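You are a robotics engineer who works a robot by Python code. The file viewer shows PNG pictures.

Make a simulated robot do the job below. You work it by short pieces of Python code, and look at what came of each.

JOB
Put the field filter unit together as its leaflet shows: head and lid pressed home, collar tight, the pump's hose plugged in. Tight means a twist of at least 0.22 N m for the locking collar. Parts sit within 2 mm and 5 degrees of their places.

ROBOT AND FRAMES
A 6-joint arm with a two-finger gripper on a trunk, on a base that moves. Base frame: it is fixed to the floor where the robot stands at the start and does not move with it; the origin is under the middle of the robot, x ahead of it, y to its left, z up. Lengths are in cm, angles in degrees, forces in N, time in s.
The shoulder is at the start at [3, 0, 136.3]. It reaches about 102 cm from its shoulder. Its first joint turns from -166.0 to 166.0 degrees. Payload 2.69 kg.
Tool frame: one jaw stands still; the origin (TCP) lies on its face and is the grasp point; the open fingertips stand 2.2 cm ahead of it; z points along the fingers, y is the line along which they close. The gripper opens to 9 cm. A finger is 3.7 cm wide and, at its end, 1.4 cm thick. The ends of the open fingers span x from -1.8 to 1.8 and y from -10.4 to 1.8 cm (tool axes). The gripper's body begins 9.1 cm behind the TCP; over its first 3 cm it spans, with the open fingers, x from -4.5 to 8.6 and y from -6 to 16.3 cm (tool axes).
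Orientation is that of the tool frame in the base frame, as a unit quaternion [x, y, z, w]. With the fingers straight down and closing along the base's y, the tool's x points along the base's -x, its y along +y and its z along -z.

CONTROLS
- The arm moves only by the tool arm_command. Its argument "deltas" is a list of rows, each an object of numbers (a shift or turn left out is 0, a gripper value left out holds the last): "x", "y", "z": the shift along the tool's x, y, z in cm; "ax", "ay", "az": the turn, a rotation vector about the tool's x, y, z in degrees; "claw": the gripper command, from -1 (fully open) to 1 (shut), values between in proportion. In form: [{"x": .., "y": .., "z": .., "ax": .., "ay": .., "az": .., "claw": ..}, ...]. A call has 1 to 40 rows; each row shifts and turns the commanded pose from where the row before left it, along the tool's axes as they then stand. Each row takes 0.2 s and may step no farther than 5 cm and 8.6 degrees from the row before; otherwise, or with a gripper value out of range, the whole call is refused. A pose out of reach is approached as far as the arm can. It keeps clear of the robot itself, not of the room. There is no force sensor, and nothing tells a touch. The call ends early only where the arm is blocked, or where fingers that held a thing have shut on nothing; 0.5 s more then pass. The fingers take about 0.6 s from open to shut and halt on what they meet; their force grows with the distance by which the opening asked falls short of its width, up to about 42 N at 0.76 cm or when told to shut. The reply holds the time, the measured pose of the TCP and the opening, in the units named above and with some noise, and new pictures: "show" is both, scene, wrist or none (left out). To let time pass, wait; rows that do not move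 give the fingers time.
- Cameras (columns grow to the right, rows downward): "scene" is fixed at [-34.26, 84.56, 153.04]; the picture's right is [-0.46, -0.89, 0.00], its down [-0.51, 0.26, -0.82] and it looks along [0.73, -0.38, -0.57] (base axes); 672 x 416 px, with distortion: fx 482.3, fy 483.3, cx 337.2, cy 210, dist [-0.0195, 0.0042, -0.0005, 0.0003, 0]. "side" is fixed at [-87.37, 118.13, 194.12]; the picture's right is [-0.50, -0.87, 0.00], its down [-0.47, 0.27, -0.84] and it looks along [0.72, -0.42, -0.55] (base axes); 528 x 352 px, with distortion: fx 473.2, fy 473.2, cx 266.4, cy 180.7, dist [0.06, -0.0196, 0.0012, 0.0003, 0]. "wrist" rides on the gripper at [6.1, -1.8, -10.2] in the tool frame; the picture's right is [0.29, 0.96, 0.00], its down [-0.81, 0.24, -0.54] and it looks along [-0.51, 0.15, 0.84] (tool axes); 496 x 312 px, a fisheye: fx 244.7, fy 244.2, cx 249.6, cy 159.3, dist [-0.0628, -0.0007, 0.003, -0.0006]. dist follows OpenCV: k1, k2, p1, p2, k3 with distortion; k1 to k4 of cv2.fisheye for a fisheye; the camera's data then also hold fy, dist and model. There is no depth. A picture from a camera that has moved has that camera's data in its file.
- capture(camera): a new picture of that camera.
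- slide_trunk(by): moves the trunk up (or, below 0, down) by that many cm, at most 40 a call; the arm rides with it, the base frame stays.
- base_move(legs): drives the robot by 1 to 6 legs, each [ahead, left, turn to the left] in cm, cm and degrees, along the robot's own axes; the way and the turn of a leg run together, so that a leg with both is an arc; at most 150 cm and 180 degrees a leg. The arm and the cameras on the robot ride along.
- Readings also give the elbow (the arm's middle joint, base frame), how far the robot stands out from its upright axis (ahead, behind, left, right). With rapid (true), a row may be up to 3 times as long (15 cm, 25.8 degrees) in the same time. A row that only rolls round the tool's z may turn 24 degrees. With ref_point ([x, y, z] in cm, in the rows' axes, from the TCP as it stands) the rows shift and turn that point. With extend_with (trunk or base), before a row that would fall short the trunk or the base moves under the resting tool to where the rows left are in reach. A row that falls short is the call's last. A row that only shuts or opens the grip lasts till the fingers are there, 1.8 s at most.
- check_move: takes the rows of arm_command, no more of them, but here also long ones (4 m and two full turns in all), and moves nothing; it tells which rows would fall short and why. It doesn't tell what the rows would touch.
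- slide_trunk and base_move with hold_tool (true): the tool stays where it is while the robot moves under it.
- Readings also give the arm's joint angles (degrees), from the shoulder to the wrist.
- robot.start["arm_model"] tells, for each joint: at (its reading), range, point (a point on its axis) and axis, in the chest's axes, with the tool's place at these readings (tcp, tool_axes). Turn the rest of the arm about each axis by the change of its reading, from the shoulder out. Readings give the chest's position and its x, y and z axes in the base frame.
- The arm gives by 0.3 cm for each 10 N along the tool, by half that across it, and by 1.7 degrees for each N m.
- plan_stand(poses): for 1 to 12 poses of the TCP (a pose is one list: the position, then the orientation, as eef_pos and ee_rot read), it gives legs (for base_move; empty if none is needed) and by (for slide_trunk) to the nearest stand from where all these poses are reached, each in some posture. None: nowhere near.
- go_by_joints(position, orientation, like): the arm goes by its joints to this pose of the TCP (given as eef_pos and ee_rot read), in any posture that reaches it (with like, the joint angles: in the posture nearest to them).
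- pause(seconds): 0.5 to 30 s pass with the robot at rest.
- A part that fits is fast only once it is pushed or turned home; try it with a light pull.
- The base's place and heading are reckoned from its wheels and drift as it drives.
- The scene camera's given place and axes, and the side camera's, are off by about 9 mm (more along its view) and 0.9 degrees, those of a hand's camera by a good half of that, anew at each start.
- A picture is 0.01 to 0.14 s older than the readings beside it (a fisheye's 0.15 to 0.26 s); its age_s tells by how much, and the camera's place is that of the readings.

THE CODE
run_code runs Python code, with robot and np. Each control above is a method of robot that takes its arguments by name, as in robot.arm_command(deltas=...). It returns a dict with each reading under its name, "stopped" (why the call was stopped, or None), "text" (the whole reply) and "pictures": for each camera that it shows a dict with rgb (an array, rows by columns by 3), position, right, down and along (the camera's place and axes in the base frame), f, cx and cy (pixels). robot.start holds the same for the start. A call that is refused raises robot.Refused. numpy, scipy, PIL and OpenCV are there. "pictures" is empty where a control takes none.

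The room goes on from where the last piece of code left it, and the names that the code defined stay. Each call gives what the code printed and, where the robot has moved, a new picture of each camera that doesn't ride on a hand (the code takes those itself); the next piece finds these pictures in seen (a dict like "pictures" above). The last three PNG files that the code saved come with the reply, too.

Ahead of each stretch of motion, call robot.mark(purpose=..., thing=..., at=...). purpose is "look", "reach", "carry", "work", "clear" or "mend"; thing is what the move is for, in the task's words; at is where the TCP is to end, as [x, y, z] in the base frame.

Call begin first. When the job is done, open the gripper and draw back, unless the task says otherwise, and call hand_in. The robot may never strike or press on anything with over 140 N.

Request:
begin()

```text
The code runs in /workdir/runs/start0.
time_s: 0.0
eef_pos: [57.38, -23.73, 114.78]
ee_rot: [0.0, 1.0, 0.0, -0.002]
opening: 9.03
joint angles: [23.6, 42.5, 0.0, 94.4, 0.0, 43.0, -23.7]
elbow: [30.93, -12.11, 163.34]
trunk travel left (down, up): [-43.1, 10.9]
robot x, y, heading: [0.27, 0.18, 0.0]
stands out: [63.4, 27.0, 27.0, 34.4]
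chest position: [0.55, -0.06, 136.1]
chest axes: [[1.0, 0.0, -0.0033], [0.0, 1.0, 0.0013], [0.0033, -0.0013, 1.0]]
at 0 s; pictures: scene, side
```

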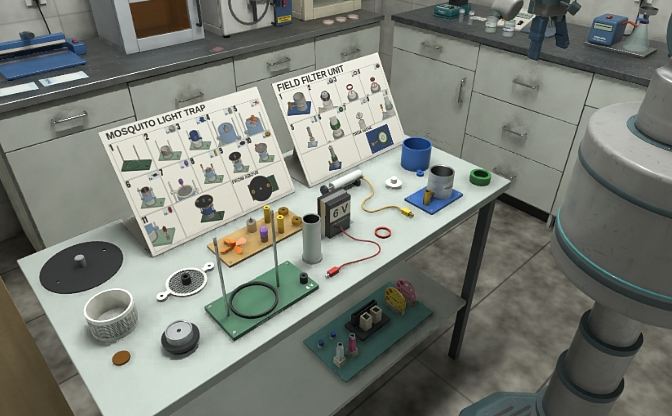

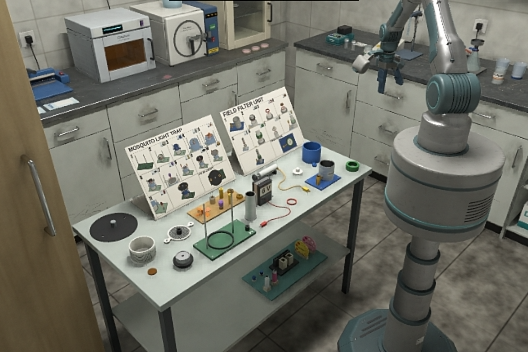

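```python
from PIL import Image
import cv2, json
print(robot.start.keys())
print(robot.start['text'])
print(robot.start['arm_model'])
for k,v in robot.start['pictures'].items():
    print(k,{a:(b if a!='rgb' else b.shape) for a,b in v.items()})
w=robot.capture(camera='wrist')
print(w['text'])
p=w['pictures']['wrist'];print({a:(b if a!='rgb' else b.shape) for a,b in p.items()})
Image.fromarray(p['rgb']).resize((1488,936),Image.LANCZOS).save('w.png')
s=robot.start['pictures']['scene']['rgb']
Image.fromarray(s[40:240,260:520]).resize((1560,1200),Image.LANCZOS).save('s.png')
```

```text
dict_keys(['stopped', 'text', 'time_s', 'eef_pos', 'ee_rot', 'opening', 'joint angles', 'elbow', 'trunk travel left (down, up)', 'robot x, y, heading', 'stands out', 'chest position', 'chest axes', 'pictures', 'arm_model'])
time_s: 0.0
eef_pos: [57.38, -23.73, 114.78]
ee_rot: [0.0, 1.0, 0.0, -0.002]
opening: 9.03
joint angles: [23.6, 42.5, 0.0, 94.4, 0.0, 43.0, -23.7]
elbow: [30.93, -12.11, 163.34]
trunk travel left (down, up): [-43.1, 10.9]
robot x, y, heading: [0.27, 0.18, 0.0]
stands out: [63.4, 27.0, 27.0, 34.4]
chest position: [0.55, -0.06, 136.1]
chest axes: [[1.0, 0.0, -0.0033], [0.0, 1.0, 0.0013], [0.0033, -0.0013, 1.0]]
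{'at': [23.62, 42.51, 0.0, 94.36, 0.05, 42.99, -23.66], 'range': [[-164.0, 164.0], [-84.0, 118.0], [0.0, 0.0], [2.0, 147.0], [-164.0, 164.0], [-115.0, 115.0], [-172.0, 172.0]], 'point': [[2.6, 0.16, -17.24], [2.55, 0.18, 0.08], [10.05, -3.1, 9.08], [30.24, -11.94, 27.41], [40.4, -16.38, 21.41], [56.41, -23.38, 2.89], [56.45, -23.39, -4.11]], 'axis': [[0.0033, -0.0013, -1.0], [0.4007, 0.9162, 0.0001], [0.0, 0.0, 0.0], [0.4007, 0.9162, 0.0001], [0.6288, -0.2749, -0.7274], [0.4012, 0.916, 0.0007], [0.0057, -0.0017, -1.0]], 'slides': [False, False, False, False, False, False, False], 'tcp': [56.55, -23.42, -20.91], 'tool_axes': [[-1.0, 0.0, -0.0057], [0.0, 1.0, -0.0017], [0.0057, -0.0017, -1.0]]}
scene {'position': array([-34.26,  84.56, 153.04]), 'right': array([-0.4583, -0.8888,  0.    ]), 'down': array([-0.5058,  0.2608, -0.8223]), 'along': array([ 0.7309, -0.3769, -0.569 ]), 'f': 482.3, 'cx': 337.2, 'cy': 210.0, 'fy': 483.3, 'dist': array([-0.0195,  0.0042, -0.0005,  0.0003,  0.    ]), 'model': 'radial', 'age_s': 0.014, 'rgb': (416, 672, 3)}
wrist {'position': array([ 51.2 , -25.5 , 125.09]), 'right': array([-2.893e-01,  9.573e-01,  3.000e-04]), 'down': array([0.8081, 0.244 , 0.5362]), 'along': array([ 0.5133,  0.1553, -0.8441]), 'f': 244.7, 'cx': 249.6, 'cy': 159.3, 'fy': 244.2, 'dist': array([-0.0628, -0.0007,  0.003 , -0.0006]), 'model': 'fisheye', 'age_s': 0.174, 'rgb': (312, 496, 3)}
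side {'position': array([-87.37, 118.13, 194.12]), 'right': array([-0.4996, -0.8662,  0.    ]), 'down': array([-0.475 ,  0.274 , -0.8363]), 'along': array([ 0.7244, -0.4178, -0.5483]), 'f': 473.2, 'cx': 266.4, 'cy': 180.7, 'fy': 473.2, 'dist': array([ 0.06  , -0.0196,  0.0012,  0.0003,  0.    ]), 'model': 'radial', 'age_s': 0.018, 'rgb': (352, 528, 3)}
taken
{'position': array([ 51.2 , -25.5 , 125.09]), 'right': array([-2.893e-01,  9.573e-01,  3.000e-04]), 'down': array([0.8081, 0.244 , 0.5362]), 'along': array([ 0.5133,  0.1553, -0.8441]), 'f': 244.7, 'cx': 249.6, 'cy': 159.3, 'fy': 244.2, 'dist': array([-0.0628, -0.0007,  0.003 , -0.0006]), 'model': 'fisheye', 'age_s': 0.174, 'rgb': (312, 496, 3)}
at 0 s; pictures: w.png, s.png
```

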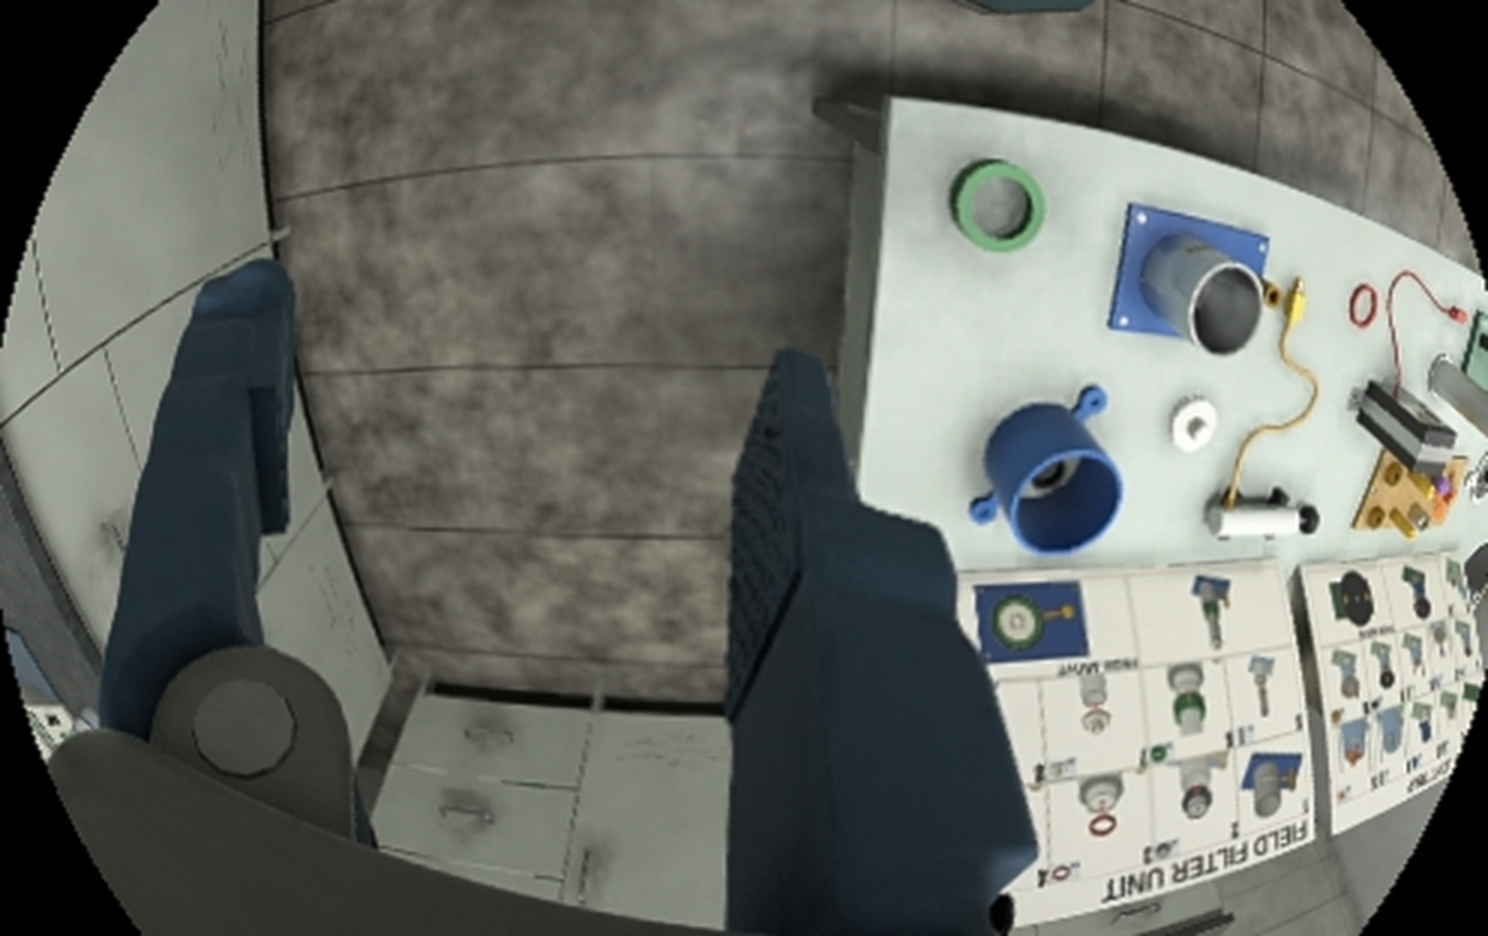

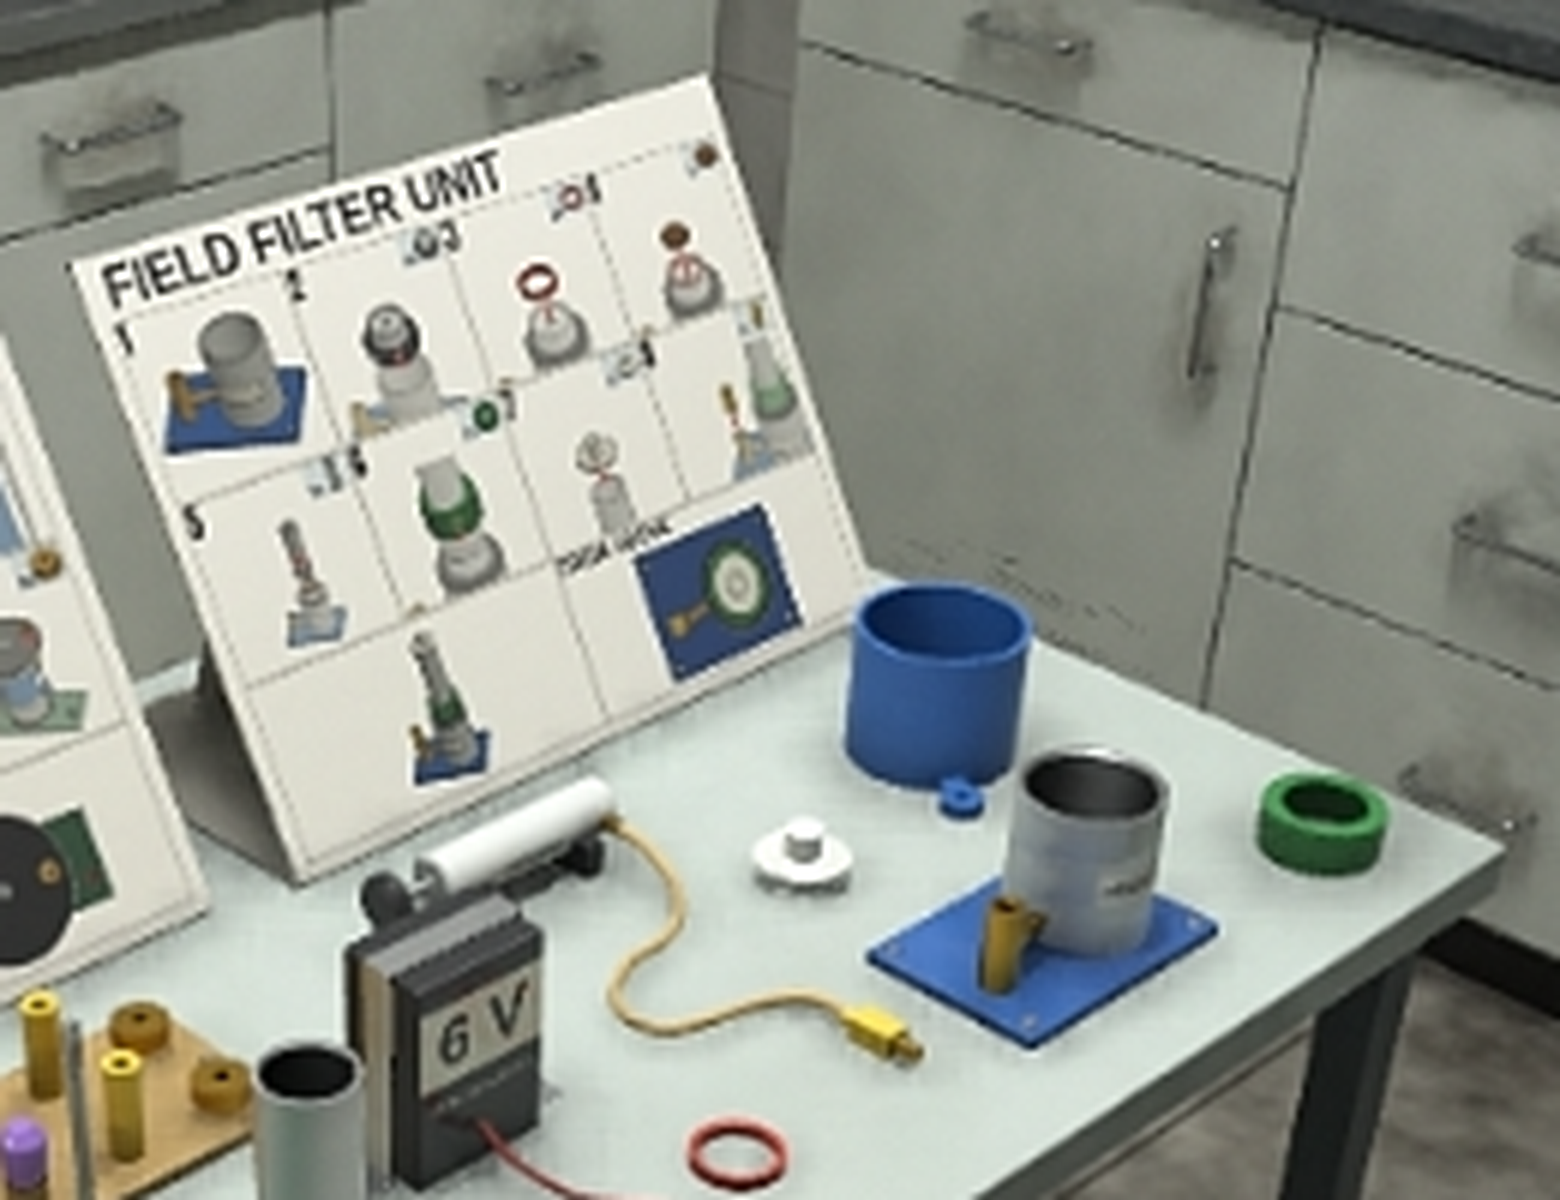

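```python
def cap(cam,n=6):
    ims=[];ps=[]
    for i in range(n):
        r=robot.capture(camera=cam); p=r['pictures'][cam]; ims.append(p['rgb'].astype(np.float32)); ps.append(p)
    q=dict(ps[-1]); q['rgb']=np.clip(np.mean(ims,0),0,255).astype(np.uint8); q['f32']=np.mean(ims,0)
    for k in ['position','right','down','along']:
        q[k]=np.mean([p[k] for p in ps],0)
    return q
def crop(p,x0,y0,x1,y1,s,name,rot=0):
    im=Image.fromarray(p['rgb'][y0:y1,x0:x1]).resize((int((x1-x0)*s),int((y1-y0)*s)),Image.BICUBIC)
    if rot: im=im.rotate(rot,expand=True)
    im.save(name)
S0=cap('scene',10);D0=cap('side',10);W0=cap('wrist',10)
print(W0['position'],W0['along'])
crop(S0,20,200,340,400,5,'a.png')
# rectify leaflet
src=np.float32([[271.5,82],[378.5,52],[406,138],[309.5,187.5]])
dst=np.float32([[0,0],[1400,0],[1400,1200],[0,1200]])
H=cv2.getPerspectiveTransform(src,dst)
Image.fromarray(cv2.warpPerspective(S0['rgb'],H,(1400,1200),flags=cv2.INTER_CUBIC)).save('b.png')
crop(W0,280,20,496,312,5,'c.png',180)
```

```text
[ 51.2  -25.5  125.09] [ 0.5133  0.1553 -0.8441]
at 0 s; pictures: a.png, b.png, c.png
```

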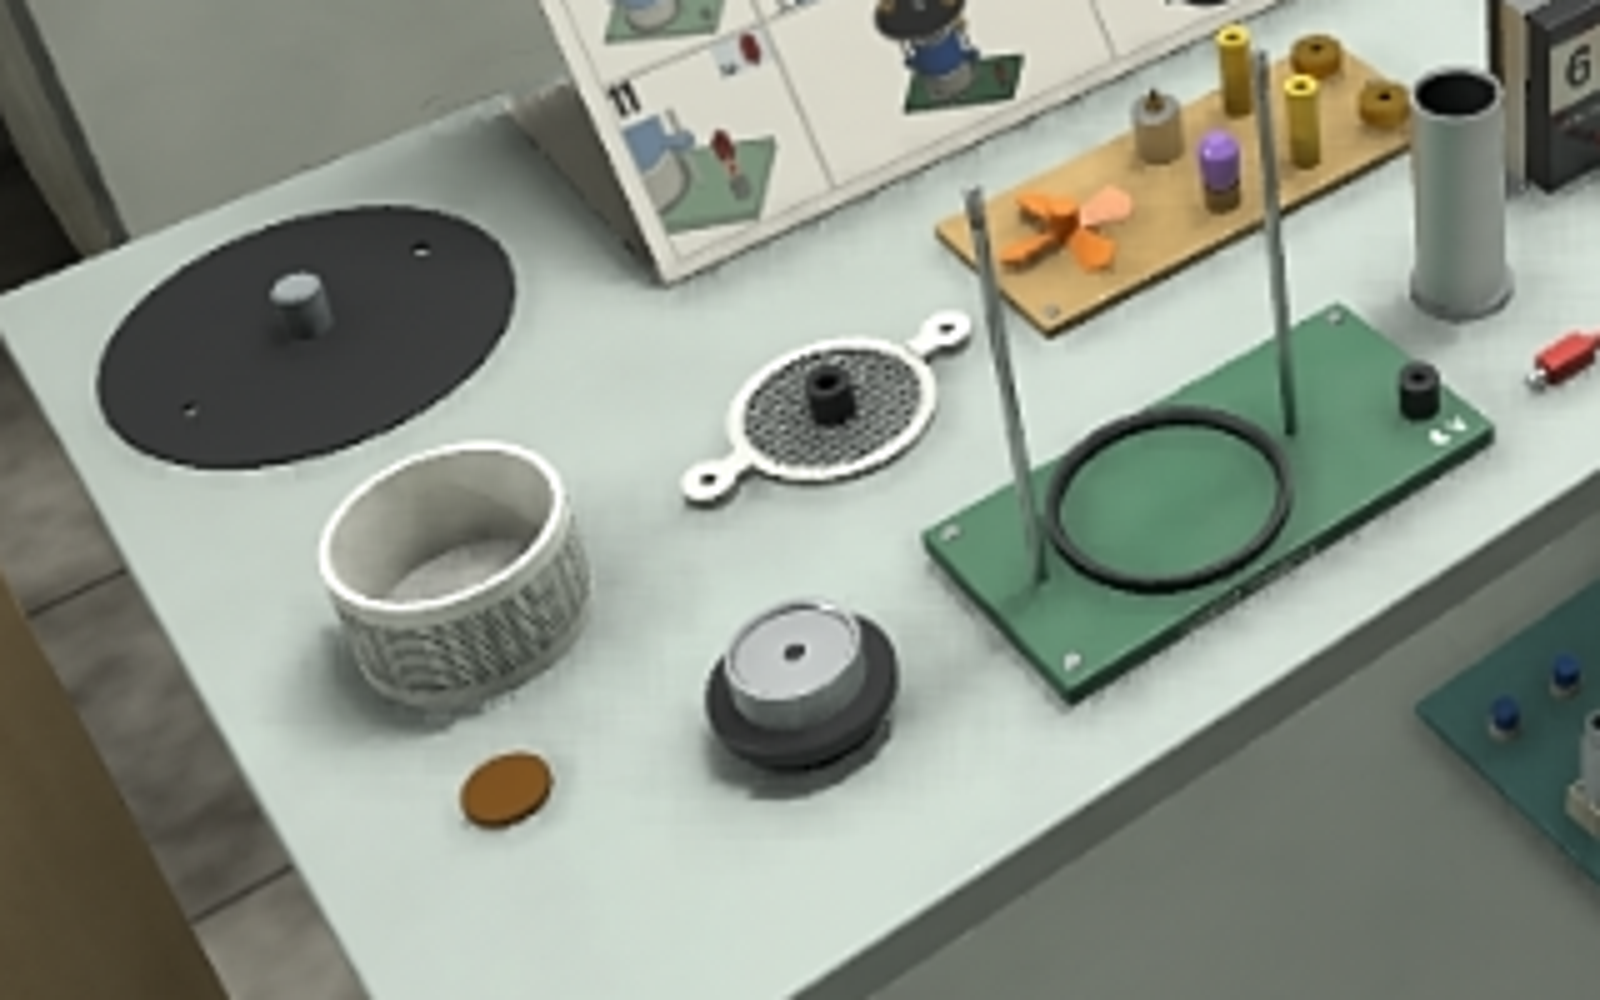

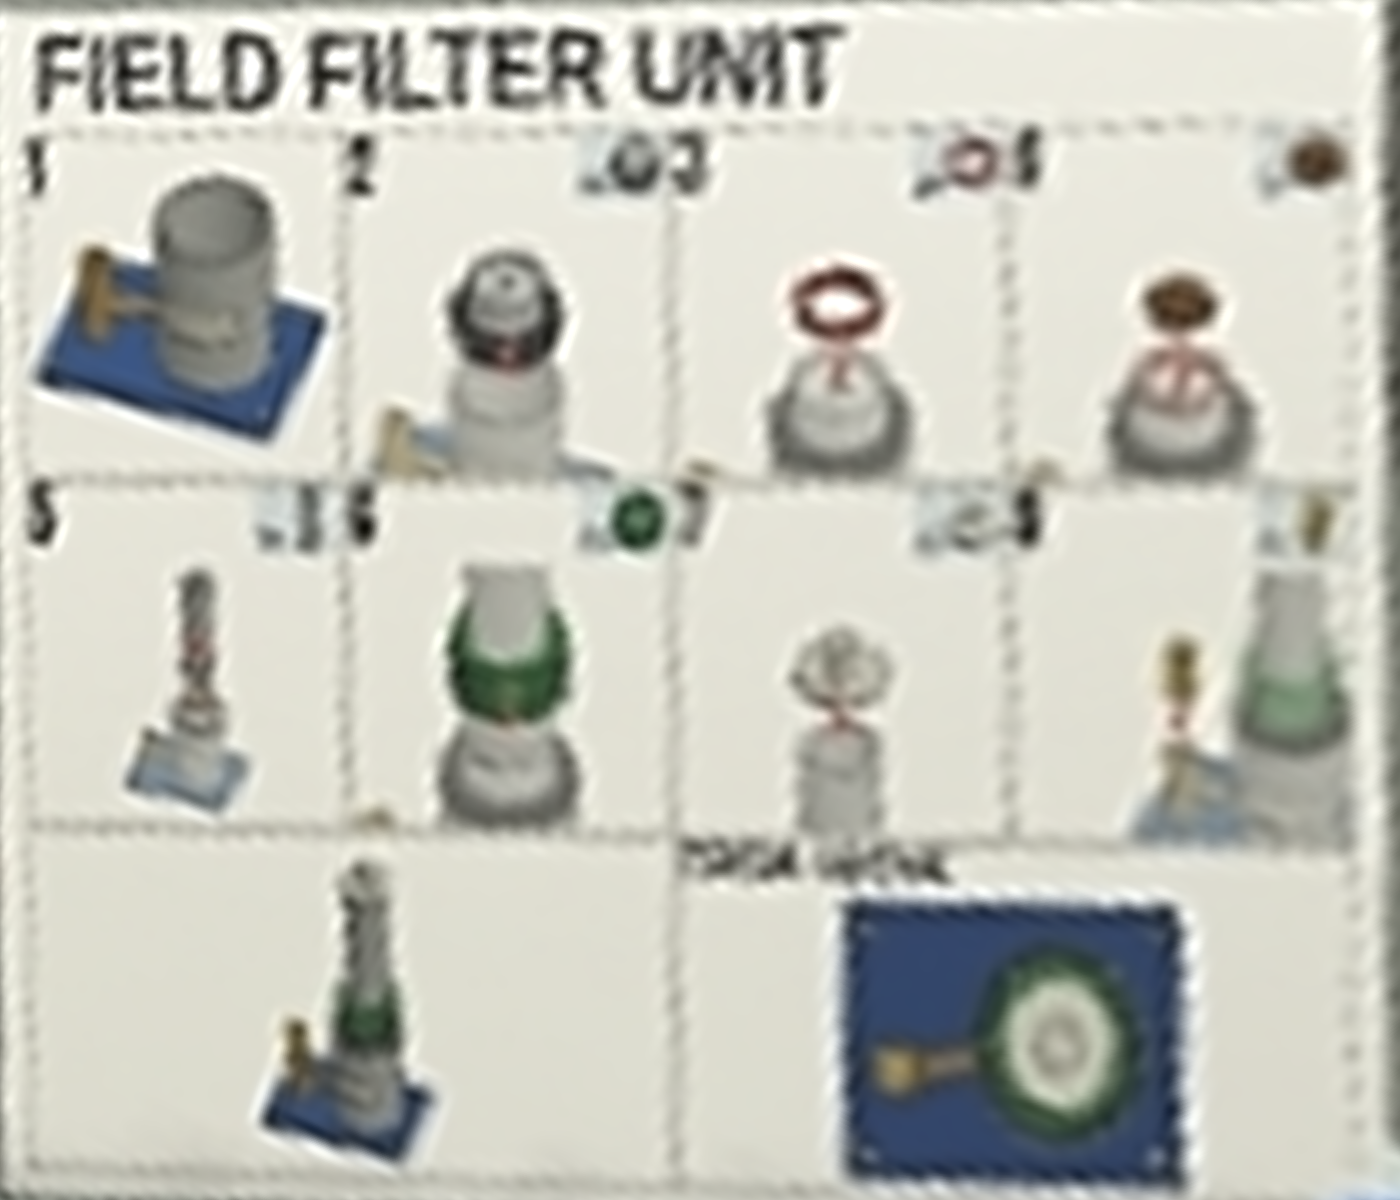

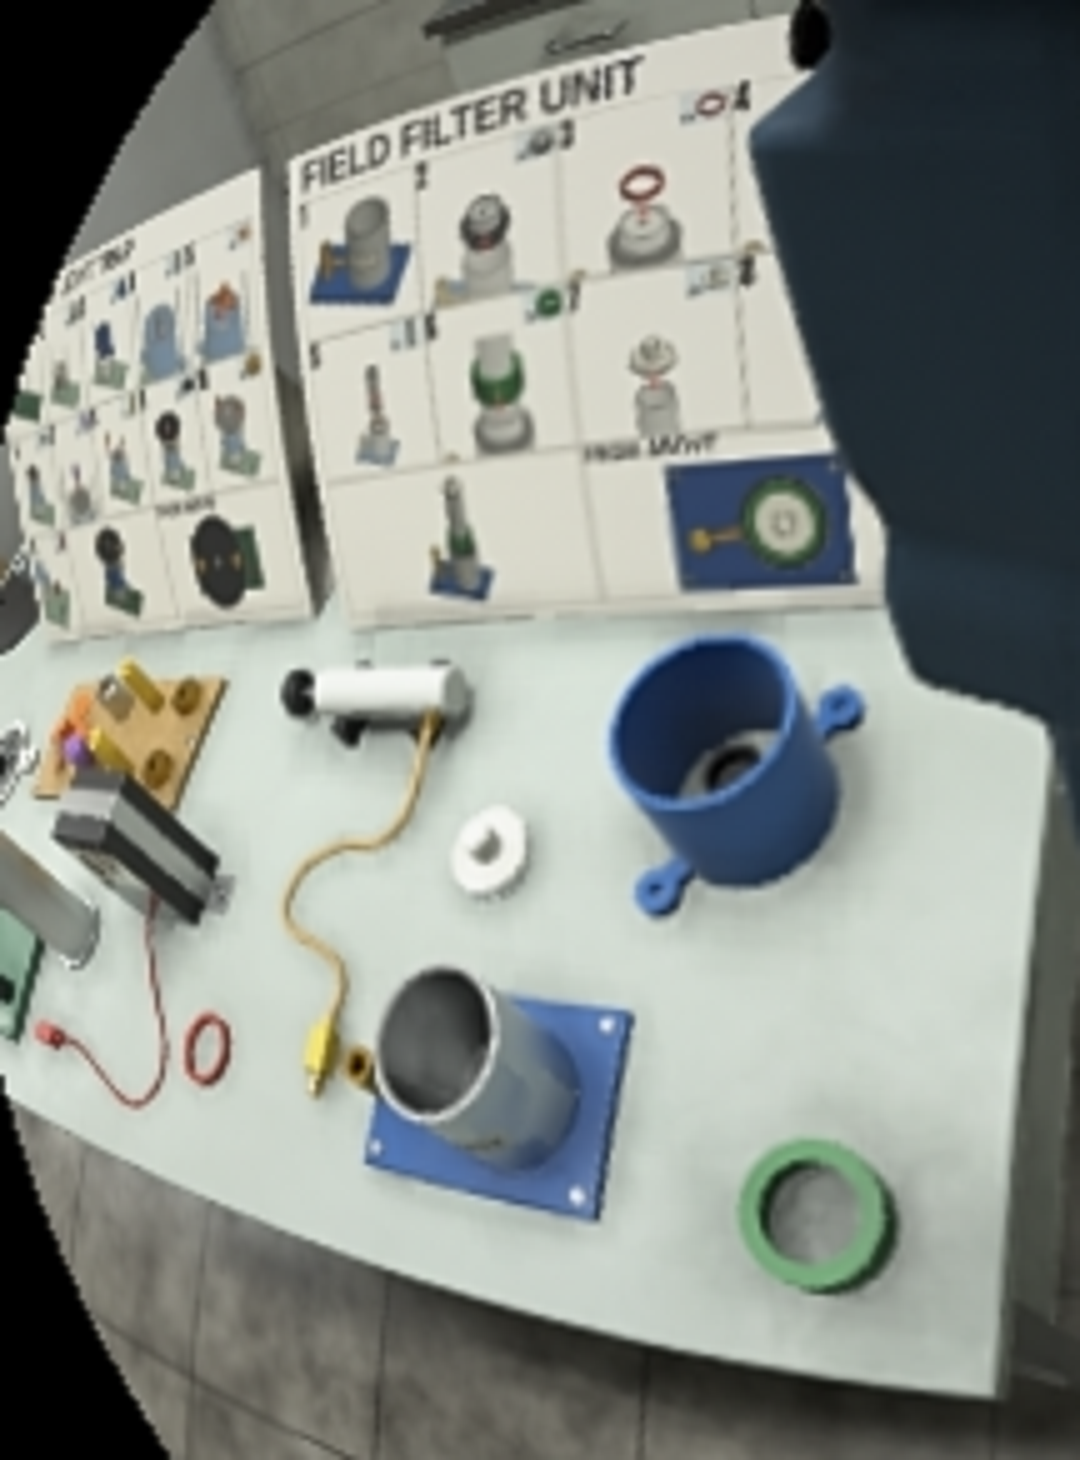

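```python
from scipy.spatial.transform import Rotation as Rot, Slerp
from scipy.optimize import least_squares
from PIL import ImageDraw
def camR(p):
    M=np.stack([p['right'],p['down'],p['along']],1).astype(float)
    U,_,Vt=np.linalg.svd(M); return U@Vt
def proj_c(p,Xc):
    Xc=np.atleast_2d(Xc); d=p['dist']
    if p['model']=='fisheye':
        r=np.hypot(Xc[:,0],Xc[:,1])+1e-12; th=np.arctan2(r,Xc[:,2])
        td=th*(1+d[0]*th**2+d[1]*th**4+d[2]*th**6+d[3]*th**8)
        x=td*Xc[:,0]/r;y=td*Xc[:,1]/r
    else:
        a=Xc[:,0]/Xc[:,2];b=Xc[:,1]/Xc[:,2];r2=a*a+b*b
        k=1+d[0]*r2+d[1]*r2**2+d[4]*r2**3
        x=a*k+2*d[2]*a*b+d[3]*(r2+2*a*a); y=b*k+d[2]*(r2+2*b*b)+2*d[3]*a*b
    return np.stack([p['f']*x+p['cx'],p['fy']*y+p['cy']],1)
def proj(p,X):
    return proj_c(p,(np.atleast_2d(X)-p['position'])@camR(p))
def ray_c(p,uv):
    uv=np.atleast_2d(np.array(uv,float)); d=p['dist']
    x=(uv[:,0]-p['cx'])/p['f'];y=(uv[:,1]-p['cy'])/p['fy']
    if p['model']=='fisheye':
        td=np.hypot(x,y)+1e-12; th=td.copy()
        for i in range(30): th=td/(1+d[0]*th**2+d[1]*th**4+d[2]*th**6+d[3]*th**8)
        v=np.stack([np.sin(th)*x/td,np.sin(th)*y/td,np.cos(th)],1)
    else:
        K=np.array([[p['f'],0,p['cx']],[0,p['fy'],p['cy']],[0,0,1]])
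        n=cv2.undistortPoints(uv.reshape(-1,1,2),K,np.array(d)).reshape(-1,2)
        v=np.c_[n,np.ones(len(n))]; v/=np.linalg.norm(v,axis=1)[:,None]
    return v
def ray(p,uv): return ray_c(p,uv)@camR(p).T
def onz(p,uv,z):
    v=ray(p,uv); t=(z-p['position'][2])/v[:,2]; r=p['position']+v*t[:,None]
    return r[0] if len(r)==1 else r
def tri(obs):
    A=np.zeros((3,3));b=np.zeros(3)
    for p,uv in obs:
        v=ray(p,uv)[0];M=np.eye(3)-np.outer(v,v);A+=M;b+=M@p['position']
    X=np.linalg.solve(A,b)
    return X,[np.round(proj(p,X)[0]-uv,1) for p,uv in obs]
def gcrop(p,x0,y0,x1,y1,s,name=None,step=10,pts=None,lines=None,gain=1,gamma=1):
    a=p['rgb'][y0:y1,x0:x1].astype(float)
    a=np.clip(255*(a*gain/255)**gamma,0,255).astype(np.uint8)
    im=Image.fromarray(a).resize((int(a.shape[1]*s),int(a.shape[0]*s)),Image.BICUBIC)
    d=ImageDraw.Draw(im)
    T=lambda u,v:((u-x0+.5)*s,(v-y0+.5)*s)
    if step:
        for u in range((x0+step-1)//step*step,x1,step):
            X=T(u,0)[0]; d.line([X,0,X,8],fill=(255,0,0)); d.text((X+2,8),str(u),fill=(255,0,0))
            for v in range((y0+step-1)//step*step,y1,step):
                X,Y=T(u,v); d.ellipse([X-1,Y-1,X+1,Y+1],fill=(255,0,255))
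        for v in range((y0+step-1)//step*step,y1,step):
            Y=T(0,v)[1]; d.line([0,Y,8,Y],fill=(255,0,0)); d.text((10,Y-5),str(v),fill=(255,0,0))
    if pts is not None:
        for u,v in pts:
            X,Y=T(u,v); d.line([X-3,Y,X+3,Y],fill=(255,0,0)); d.line([X,Y-3,X,Y+3],fill=(255,0,0))
    if lines is not None:
        cols=[(0,255,255),(255,255,0),(255,0,255),(0,255,0),(255,128,0)]
        for i,L in enumerate(lines):
            d.line([T(u,v) for u,v in L],fill=cols[i%5],width=1)
    if name: im.save(name)
    return im
np.set_printoptions(precision=3,suppress=True)
gcrop(S0,370,125,520,230,10,'a.png')
gcrop(W0,280,20,480,200,7,'b.png')
gcrop(D0,260,130,380,210,12,'c.png')
```

```text
at 0 s; pictures: a.png, b.png, c.png
```

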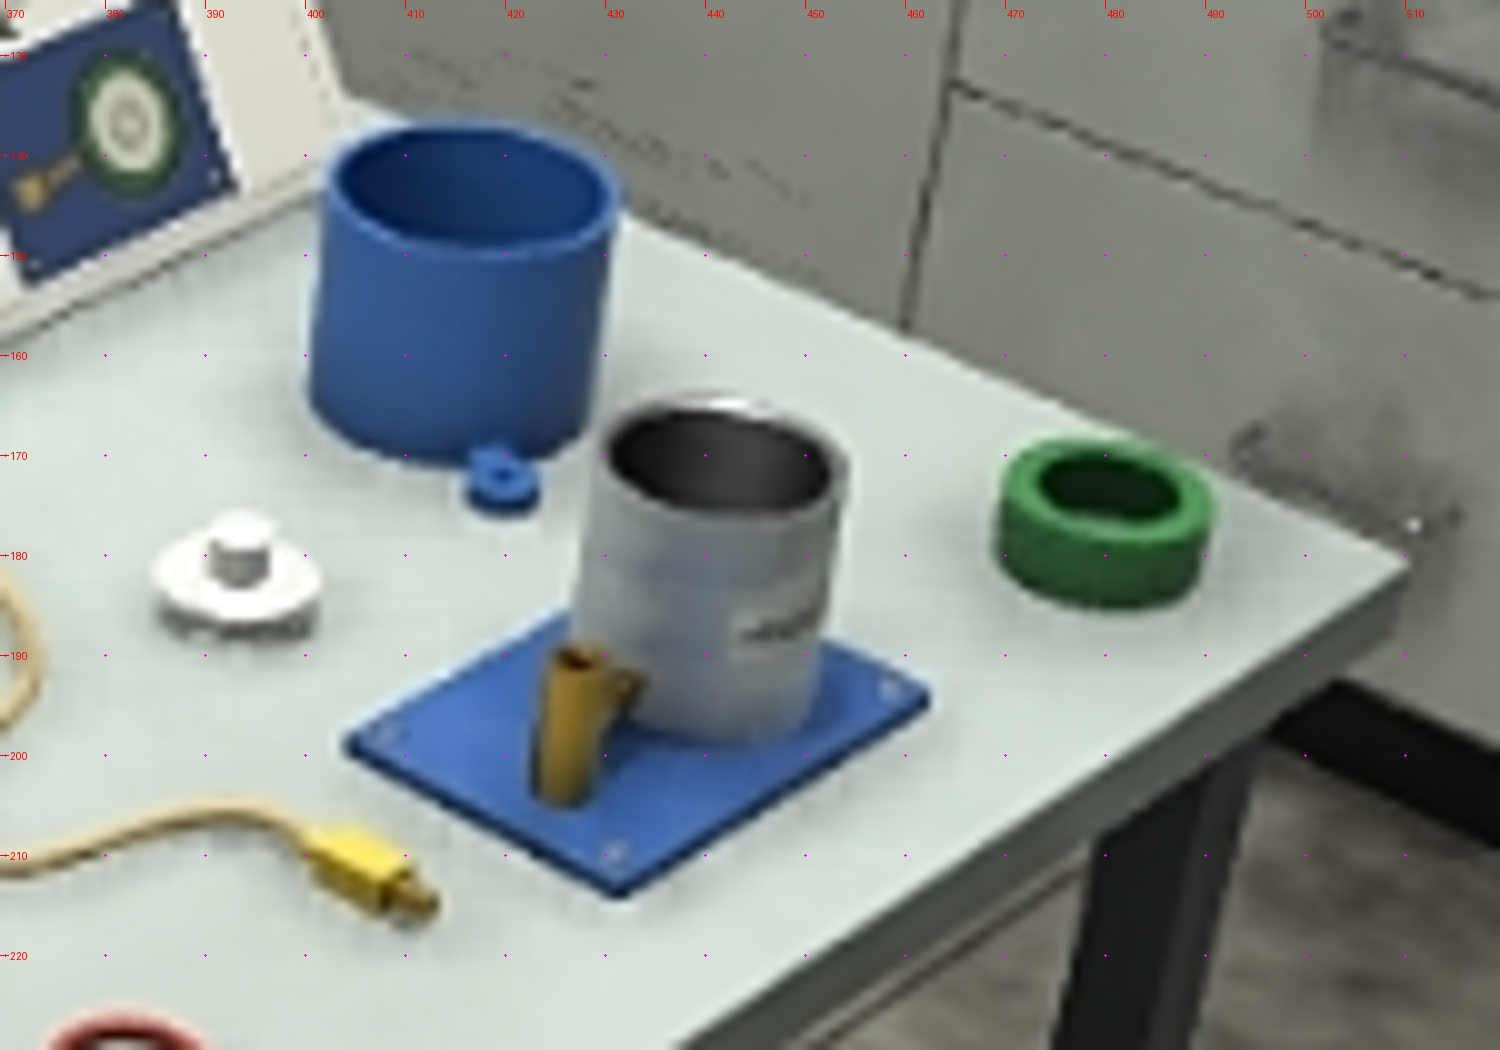

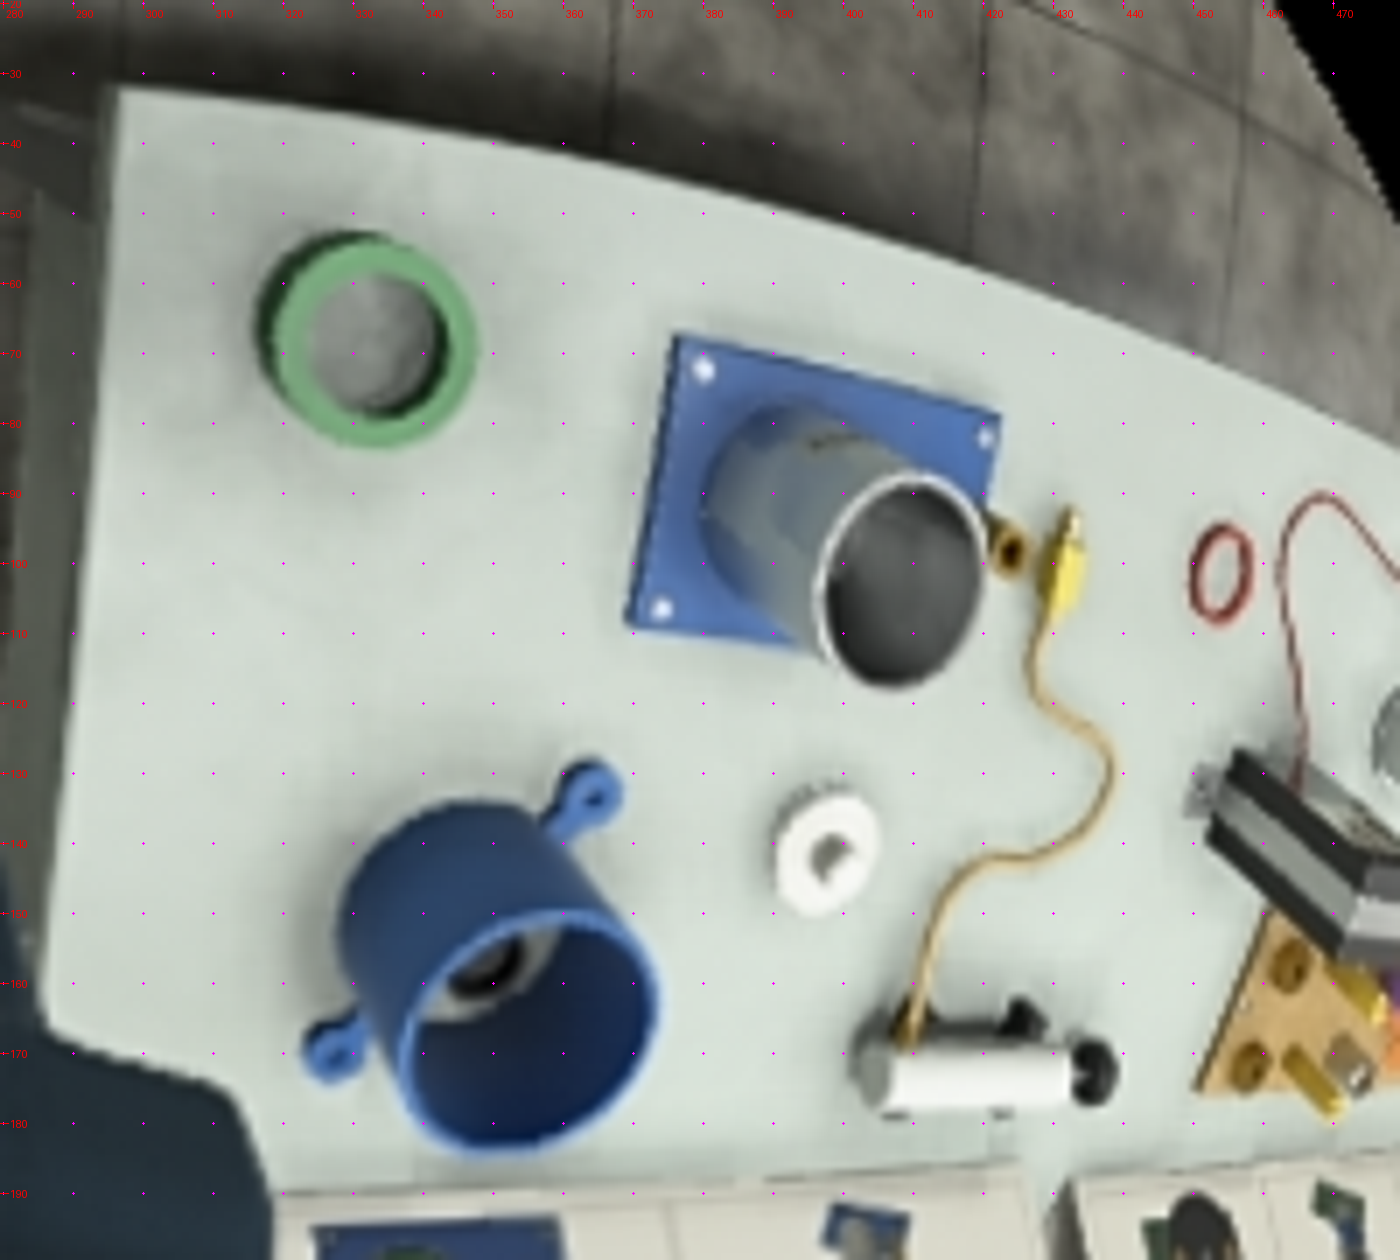

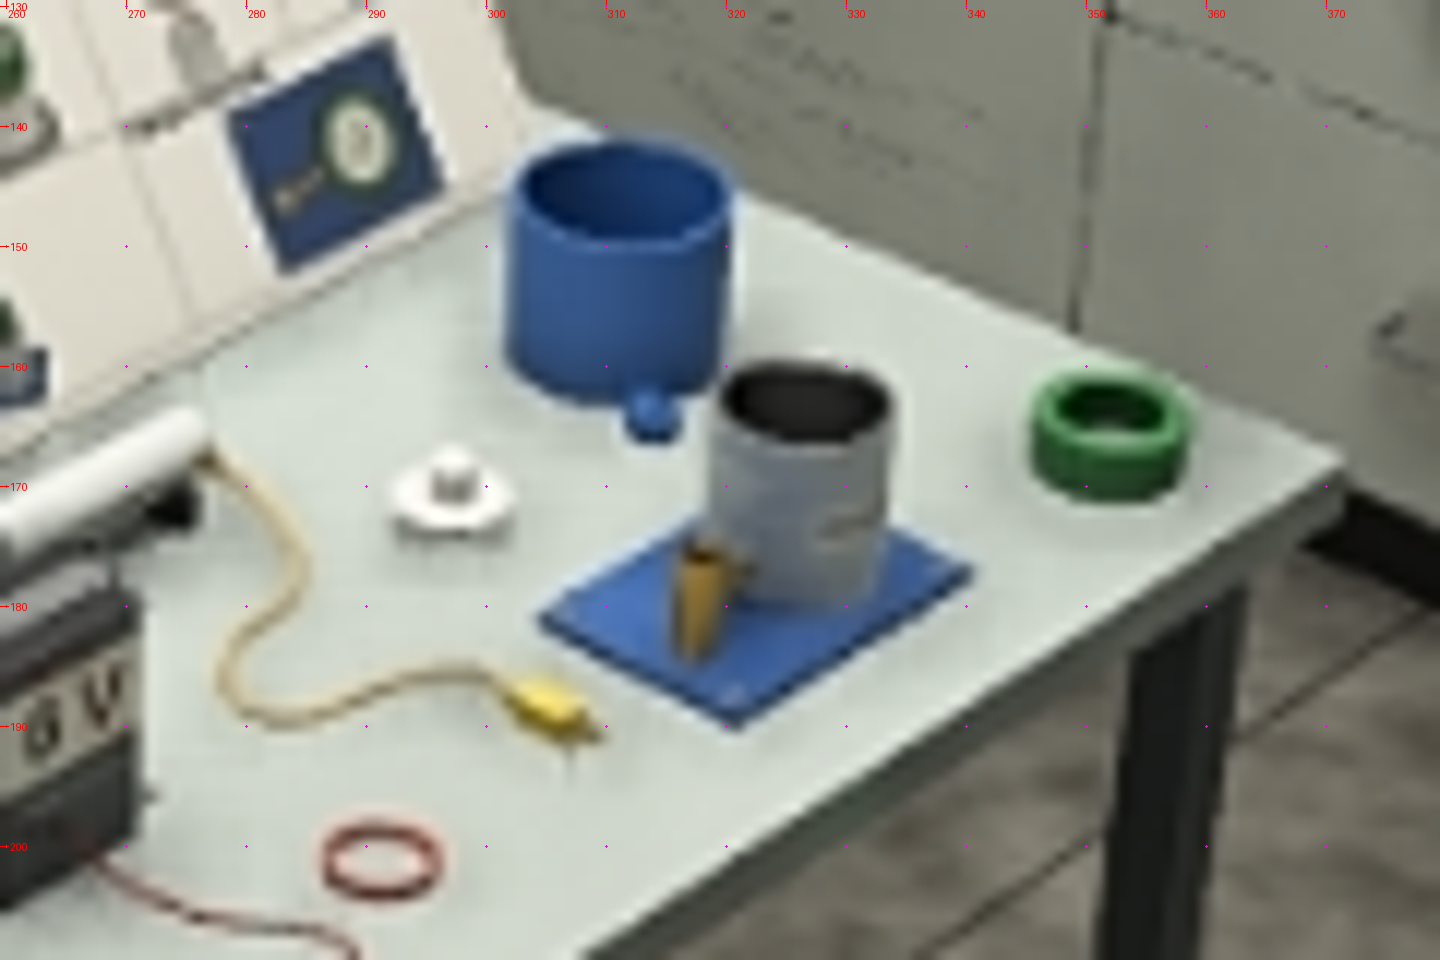

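```python
P={'corner':((510.3,181),(296.7,32)),
'screwRN':((458.7,193.2),(380,72.2)),
'screwLN':((431,209.8),(420.3,82)),
'port':((427,190.5),(423.8,98.2)),
'flask':((441.4,170.3),(408.3,102.5)),
'collar':((480.3,173.3),(333.2,68.7)),
'lidtop':((393.5,177.5),(400.3,143.7)),
'ear':((419.7,172.1),(364.3,133.2)),
'plugtip':((412.5,215.5),(432.8,92.3)),
'ring':((382.5,232),(454,101.5)),
'bluecup':((416.7,143.3),(355,166.8))}
for k,(a,b) in P.items():
    print(k,*tri([(S0,a),(W0,b)]))
gcrop(S0,90,290,230,380,10,'a.png')
gcrop(S0,270,160,420,290,9,'b.png')
```

```text
corner [ 50.115 -16.643  79.302] [array([1. , 0.3]), array([0.5, 1.4])]
screwRN [50.538  2.451 80.346] [array([0.9, 0.5]), array([0.4, 1.3])]
screwLN [47.33  14.253 80.385] [array([1.1, 0.7]), array([0.4, 1.5])]
port [50.449 13.748 84.431] [array([1.3, 1. ]), array([0.4, 1.9])]
flask [53.195  7.333 87.438] [array([1.4, 1.1]), array([0.6, 2.4])]
collar [54.244 -8.289 81.92 ] [array([1.1, 0.6]), array([0.5, 1.8])]
lidtop [63.296 15.788 82.043] [array([1.2, 1.3]), array([0.4, 2.1])]
ear [64.79   5.492 80.386] [array([1.1, 1. ]), array([0.4, 1.9])]
plugtip [47.549 19.959 80.211] [array([1.2, 0.9]), array([0.4, 1.5])]
ring [45.526 30.369 79.819] [array([1.1, 1. ]), array([0.3, 1.4])]
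bluecup [70.532  3.251 86.69 ] [array([1.1, 1.3]), array([0.4, 2.4])]
at 0 s; pictures: a.png, b.png
```

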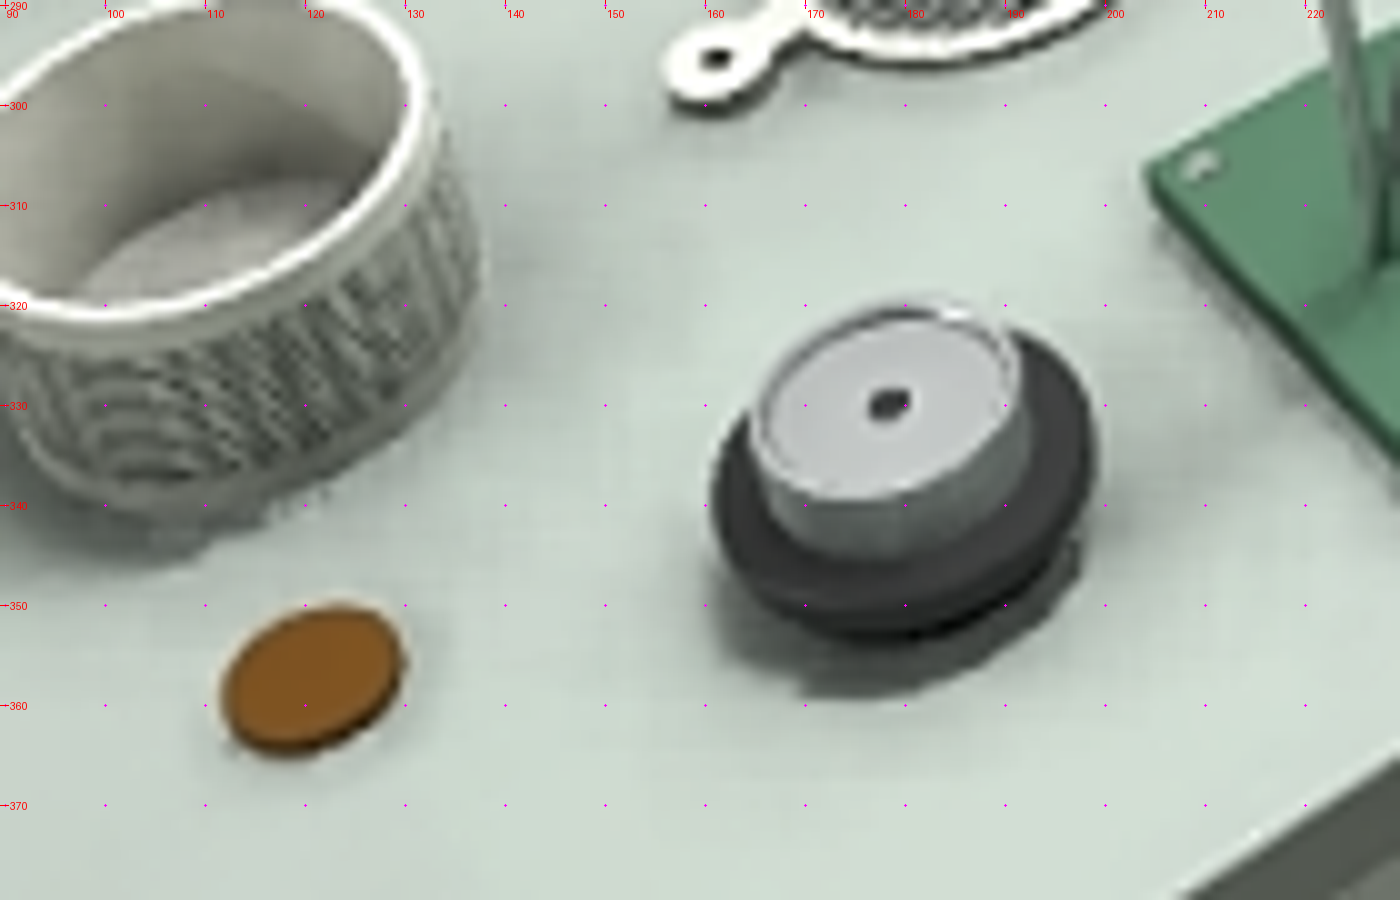

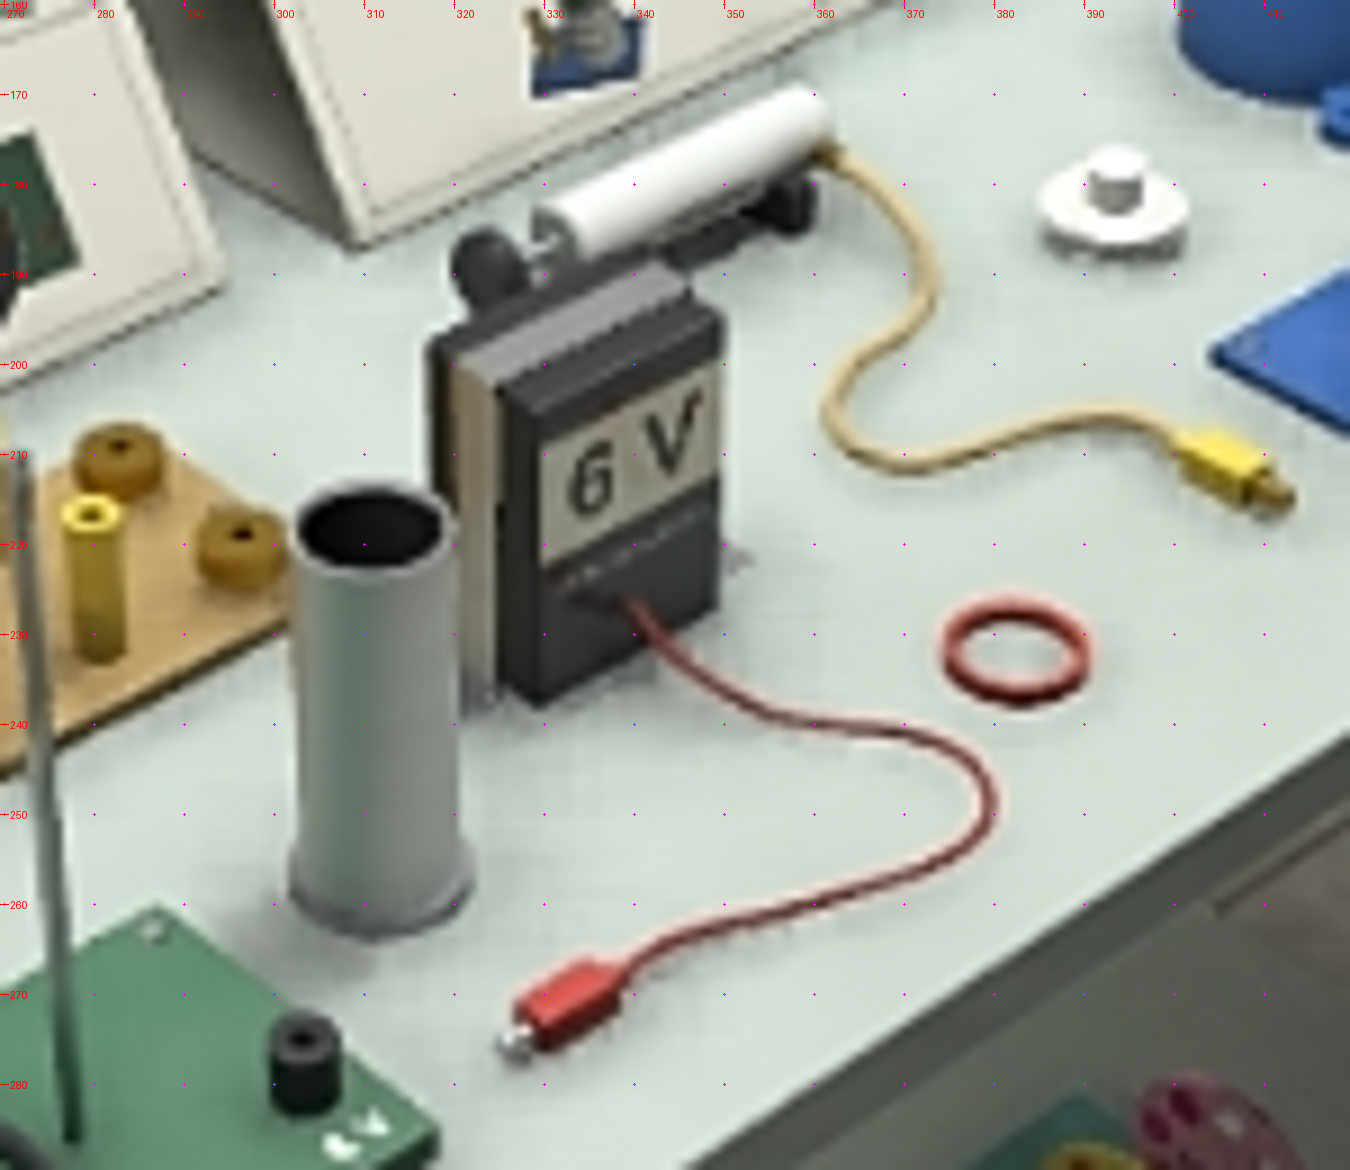

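```python
for k,uv,z in [('head',(178.3,329.8),83.5),('disc',(120.7,357),79.9),('tubebase',(312,257.5),79.6),('rod1',(228,315),80.5),('rod2',(277.5,286),80.5),('mesh',(112,322),79.5),('batt',(329,238),79.5),('batt2',(349,227),79.5),('pumpout',(361,176.5),83),('leafL',(309.5,187),79.5),('tblL',(19,259),79.5),('tblF',(178,399),79.5)]:
    print(k,onz(S0,uv,z))
def height(p,xy,uv):
    zs=np.linspace(70,130,601); e=np.linalg.norm(proj(p,np.c_[np.full(601,xy[0]),np.full(601,xy[1]),zs])-uv,axis=1); return zs[e.argmin()],e.min()
print('tube top',height(S0,onz(S0,(312,257.5),79.6),(310.8,218.3)))
print('rod',height(S0,onz(S0,(228,315),80.5),(214.5,237.5)),height(S0,onz(S0,(277.5,286),80.5),(272,210.5)))
print('batt',height(S0,onz(S0,(329,238),79.5),(329,205)))
def wid(p,a,b,z): return np.linalg.norm(onz(p,a,z)-onz(p,b,z))
print('ring',wid(S0,(374.2,232),(390.8,232),79.8),'disc',wid(S0,(111.5,358),(130,356),79.8),'headtop',wid(S0,(164.3,331),(192,328),83.5),'headfl',wid(S0,(160.5,338),(199,334),81.5),'tube',wid(S0,(301.5,218),(320,218),91),'collar',wid(S0,(469.5,173),(491,174),82),'flask',wid(S0,(428.7,170),(454.3,171),87.4),'lid',wid(S0,(384.6,182),(401.7,182.5),80.5))
q=[0,1,0,0]
print(robot.plan_stand(poses=[[53,7,110]+q,[54,-8,81]+q,[38,74,82]+q,[39,83,81]+q]))
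```

```text
head [33.741 82.94  83.5  ]
disc [35.517 93.866 79.9  ]
tubebase [45.419 50.119 79.6  ]
rod1 [36.011 73.083 80.5  ]
rod2 [39.272 61.122 80.5  ]
mesh [45.794 94.355 79.5  ]
batt [50.332 43.222 79.5  ]
batt2 [52.059 36.664 79.5  ]
pumpout [67.416 24.536 83.   ]
leafL [74.165 37.619 79.5  ]
tblL [ 76.51  111.731  79.5  ]
tblF [22.108 86.271 79.5  ]
tube top (np.float64(90.9), np.float64(0.3324166945265784))
rod (np.float64(100.2), np.float64(0.8818367066781668)) (np.float64(100.2), np.float64(1.7850336246522305))
batt (np.float64(89.3), np.float64(0.41991802205504297))
ring 4.158185520561226 disc 3.3288344479766763 headtop 5.061121608637063 headfl 7.1437355338366295 tube 4.085538554435469 collar 6.1635931375270605 flask 6.885395805043257 lid 4.913177099437499
{'stopped': None, 'text': 'legs: [[15.0, 30.0, 0.0]]\nby: -10.0', 'legs': [[15.0, 30.0, 0.0]], 'by': -10.0, 'pictures': {}}
at 0 s; pictures: scene, side
```

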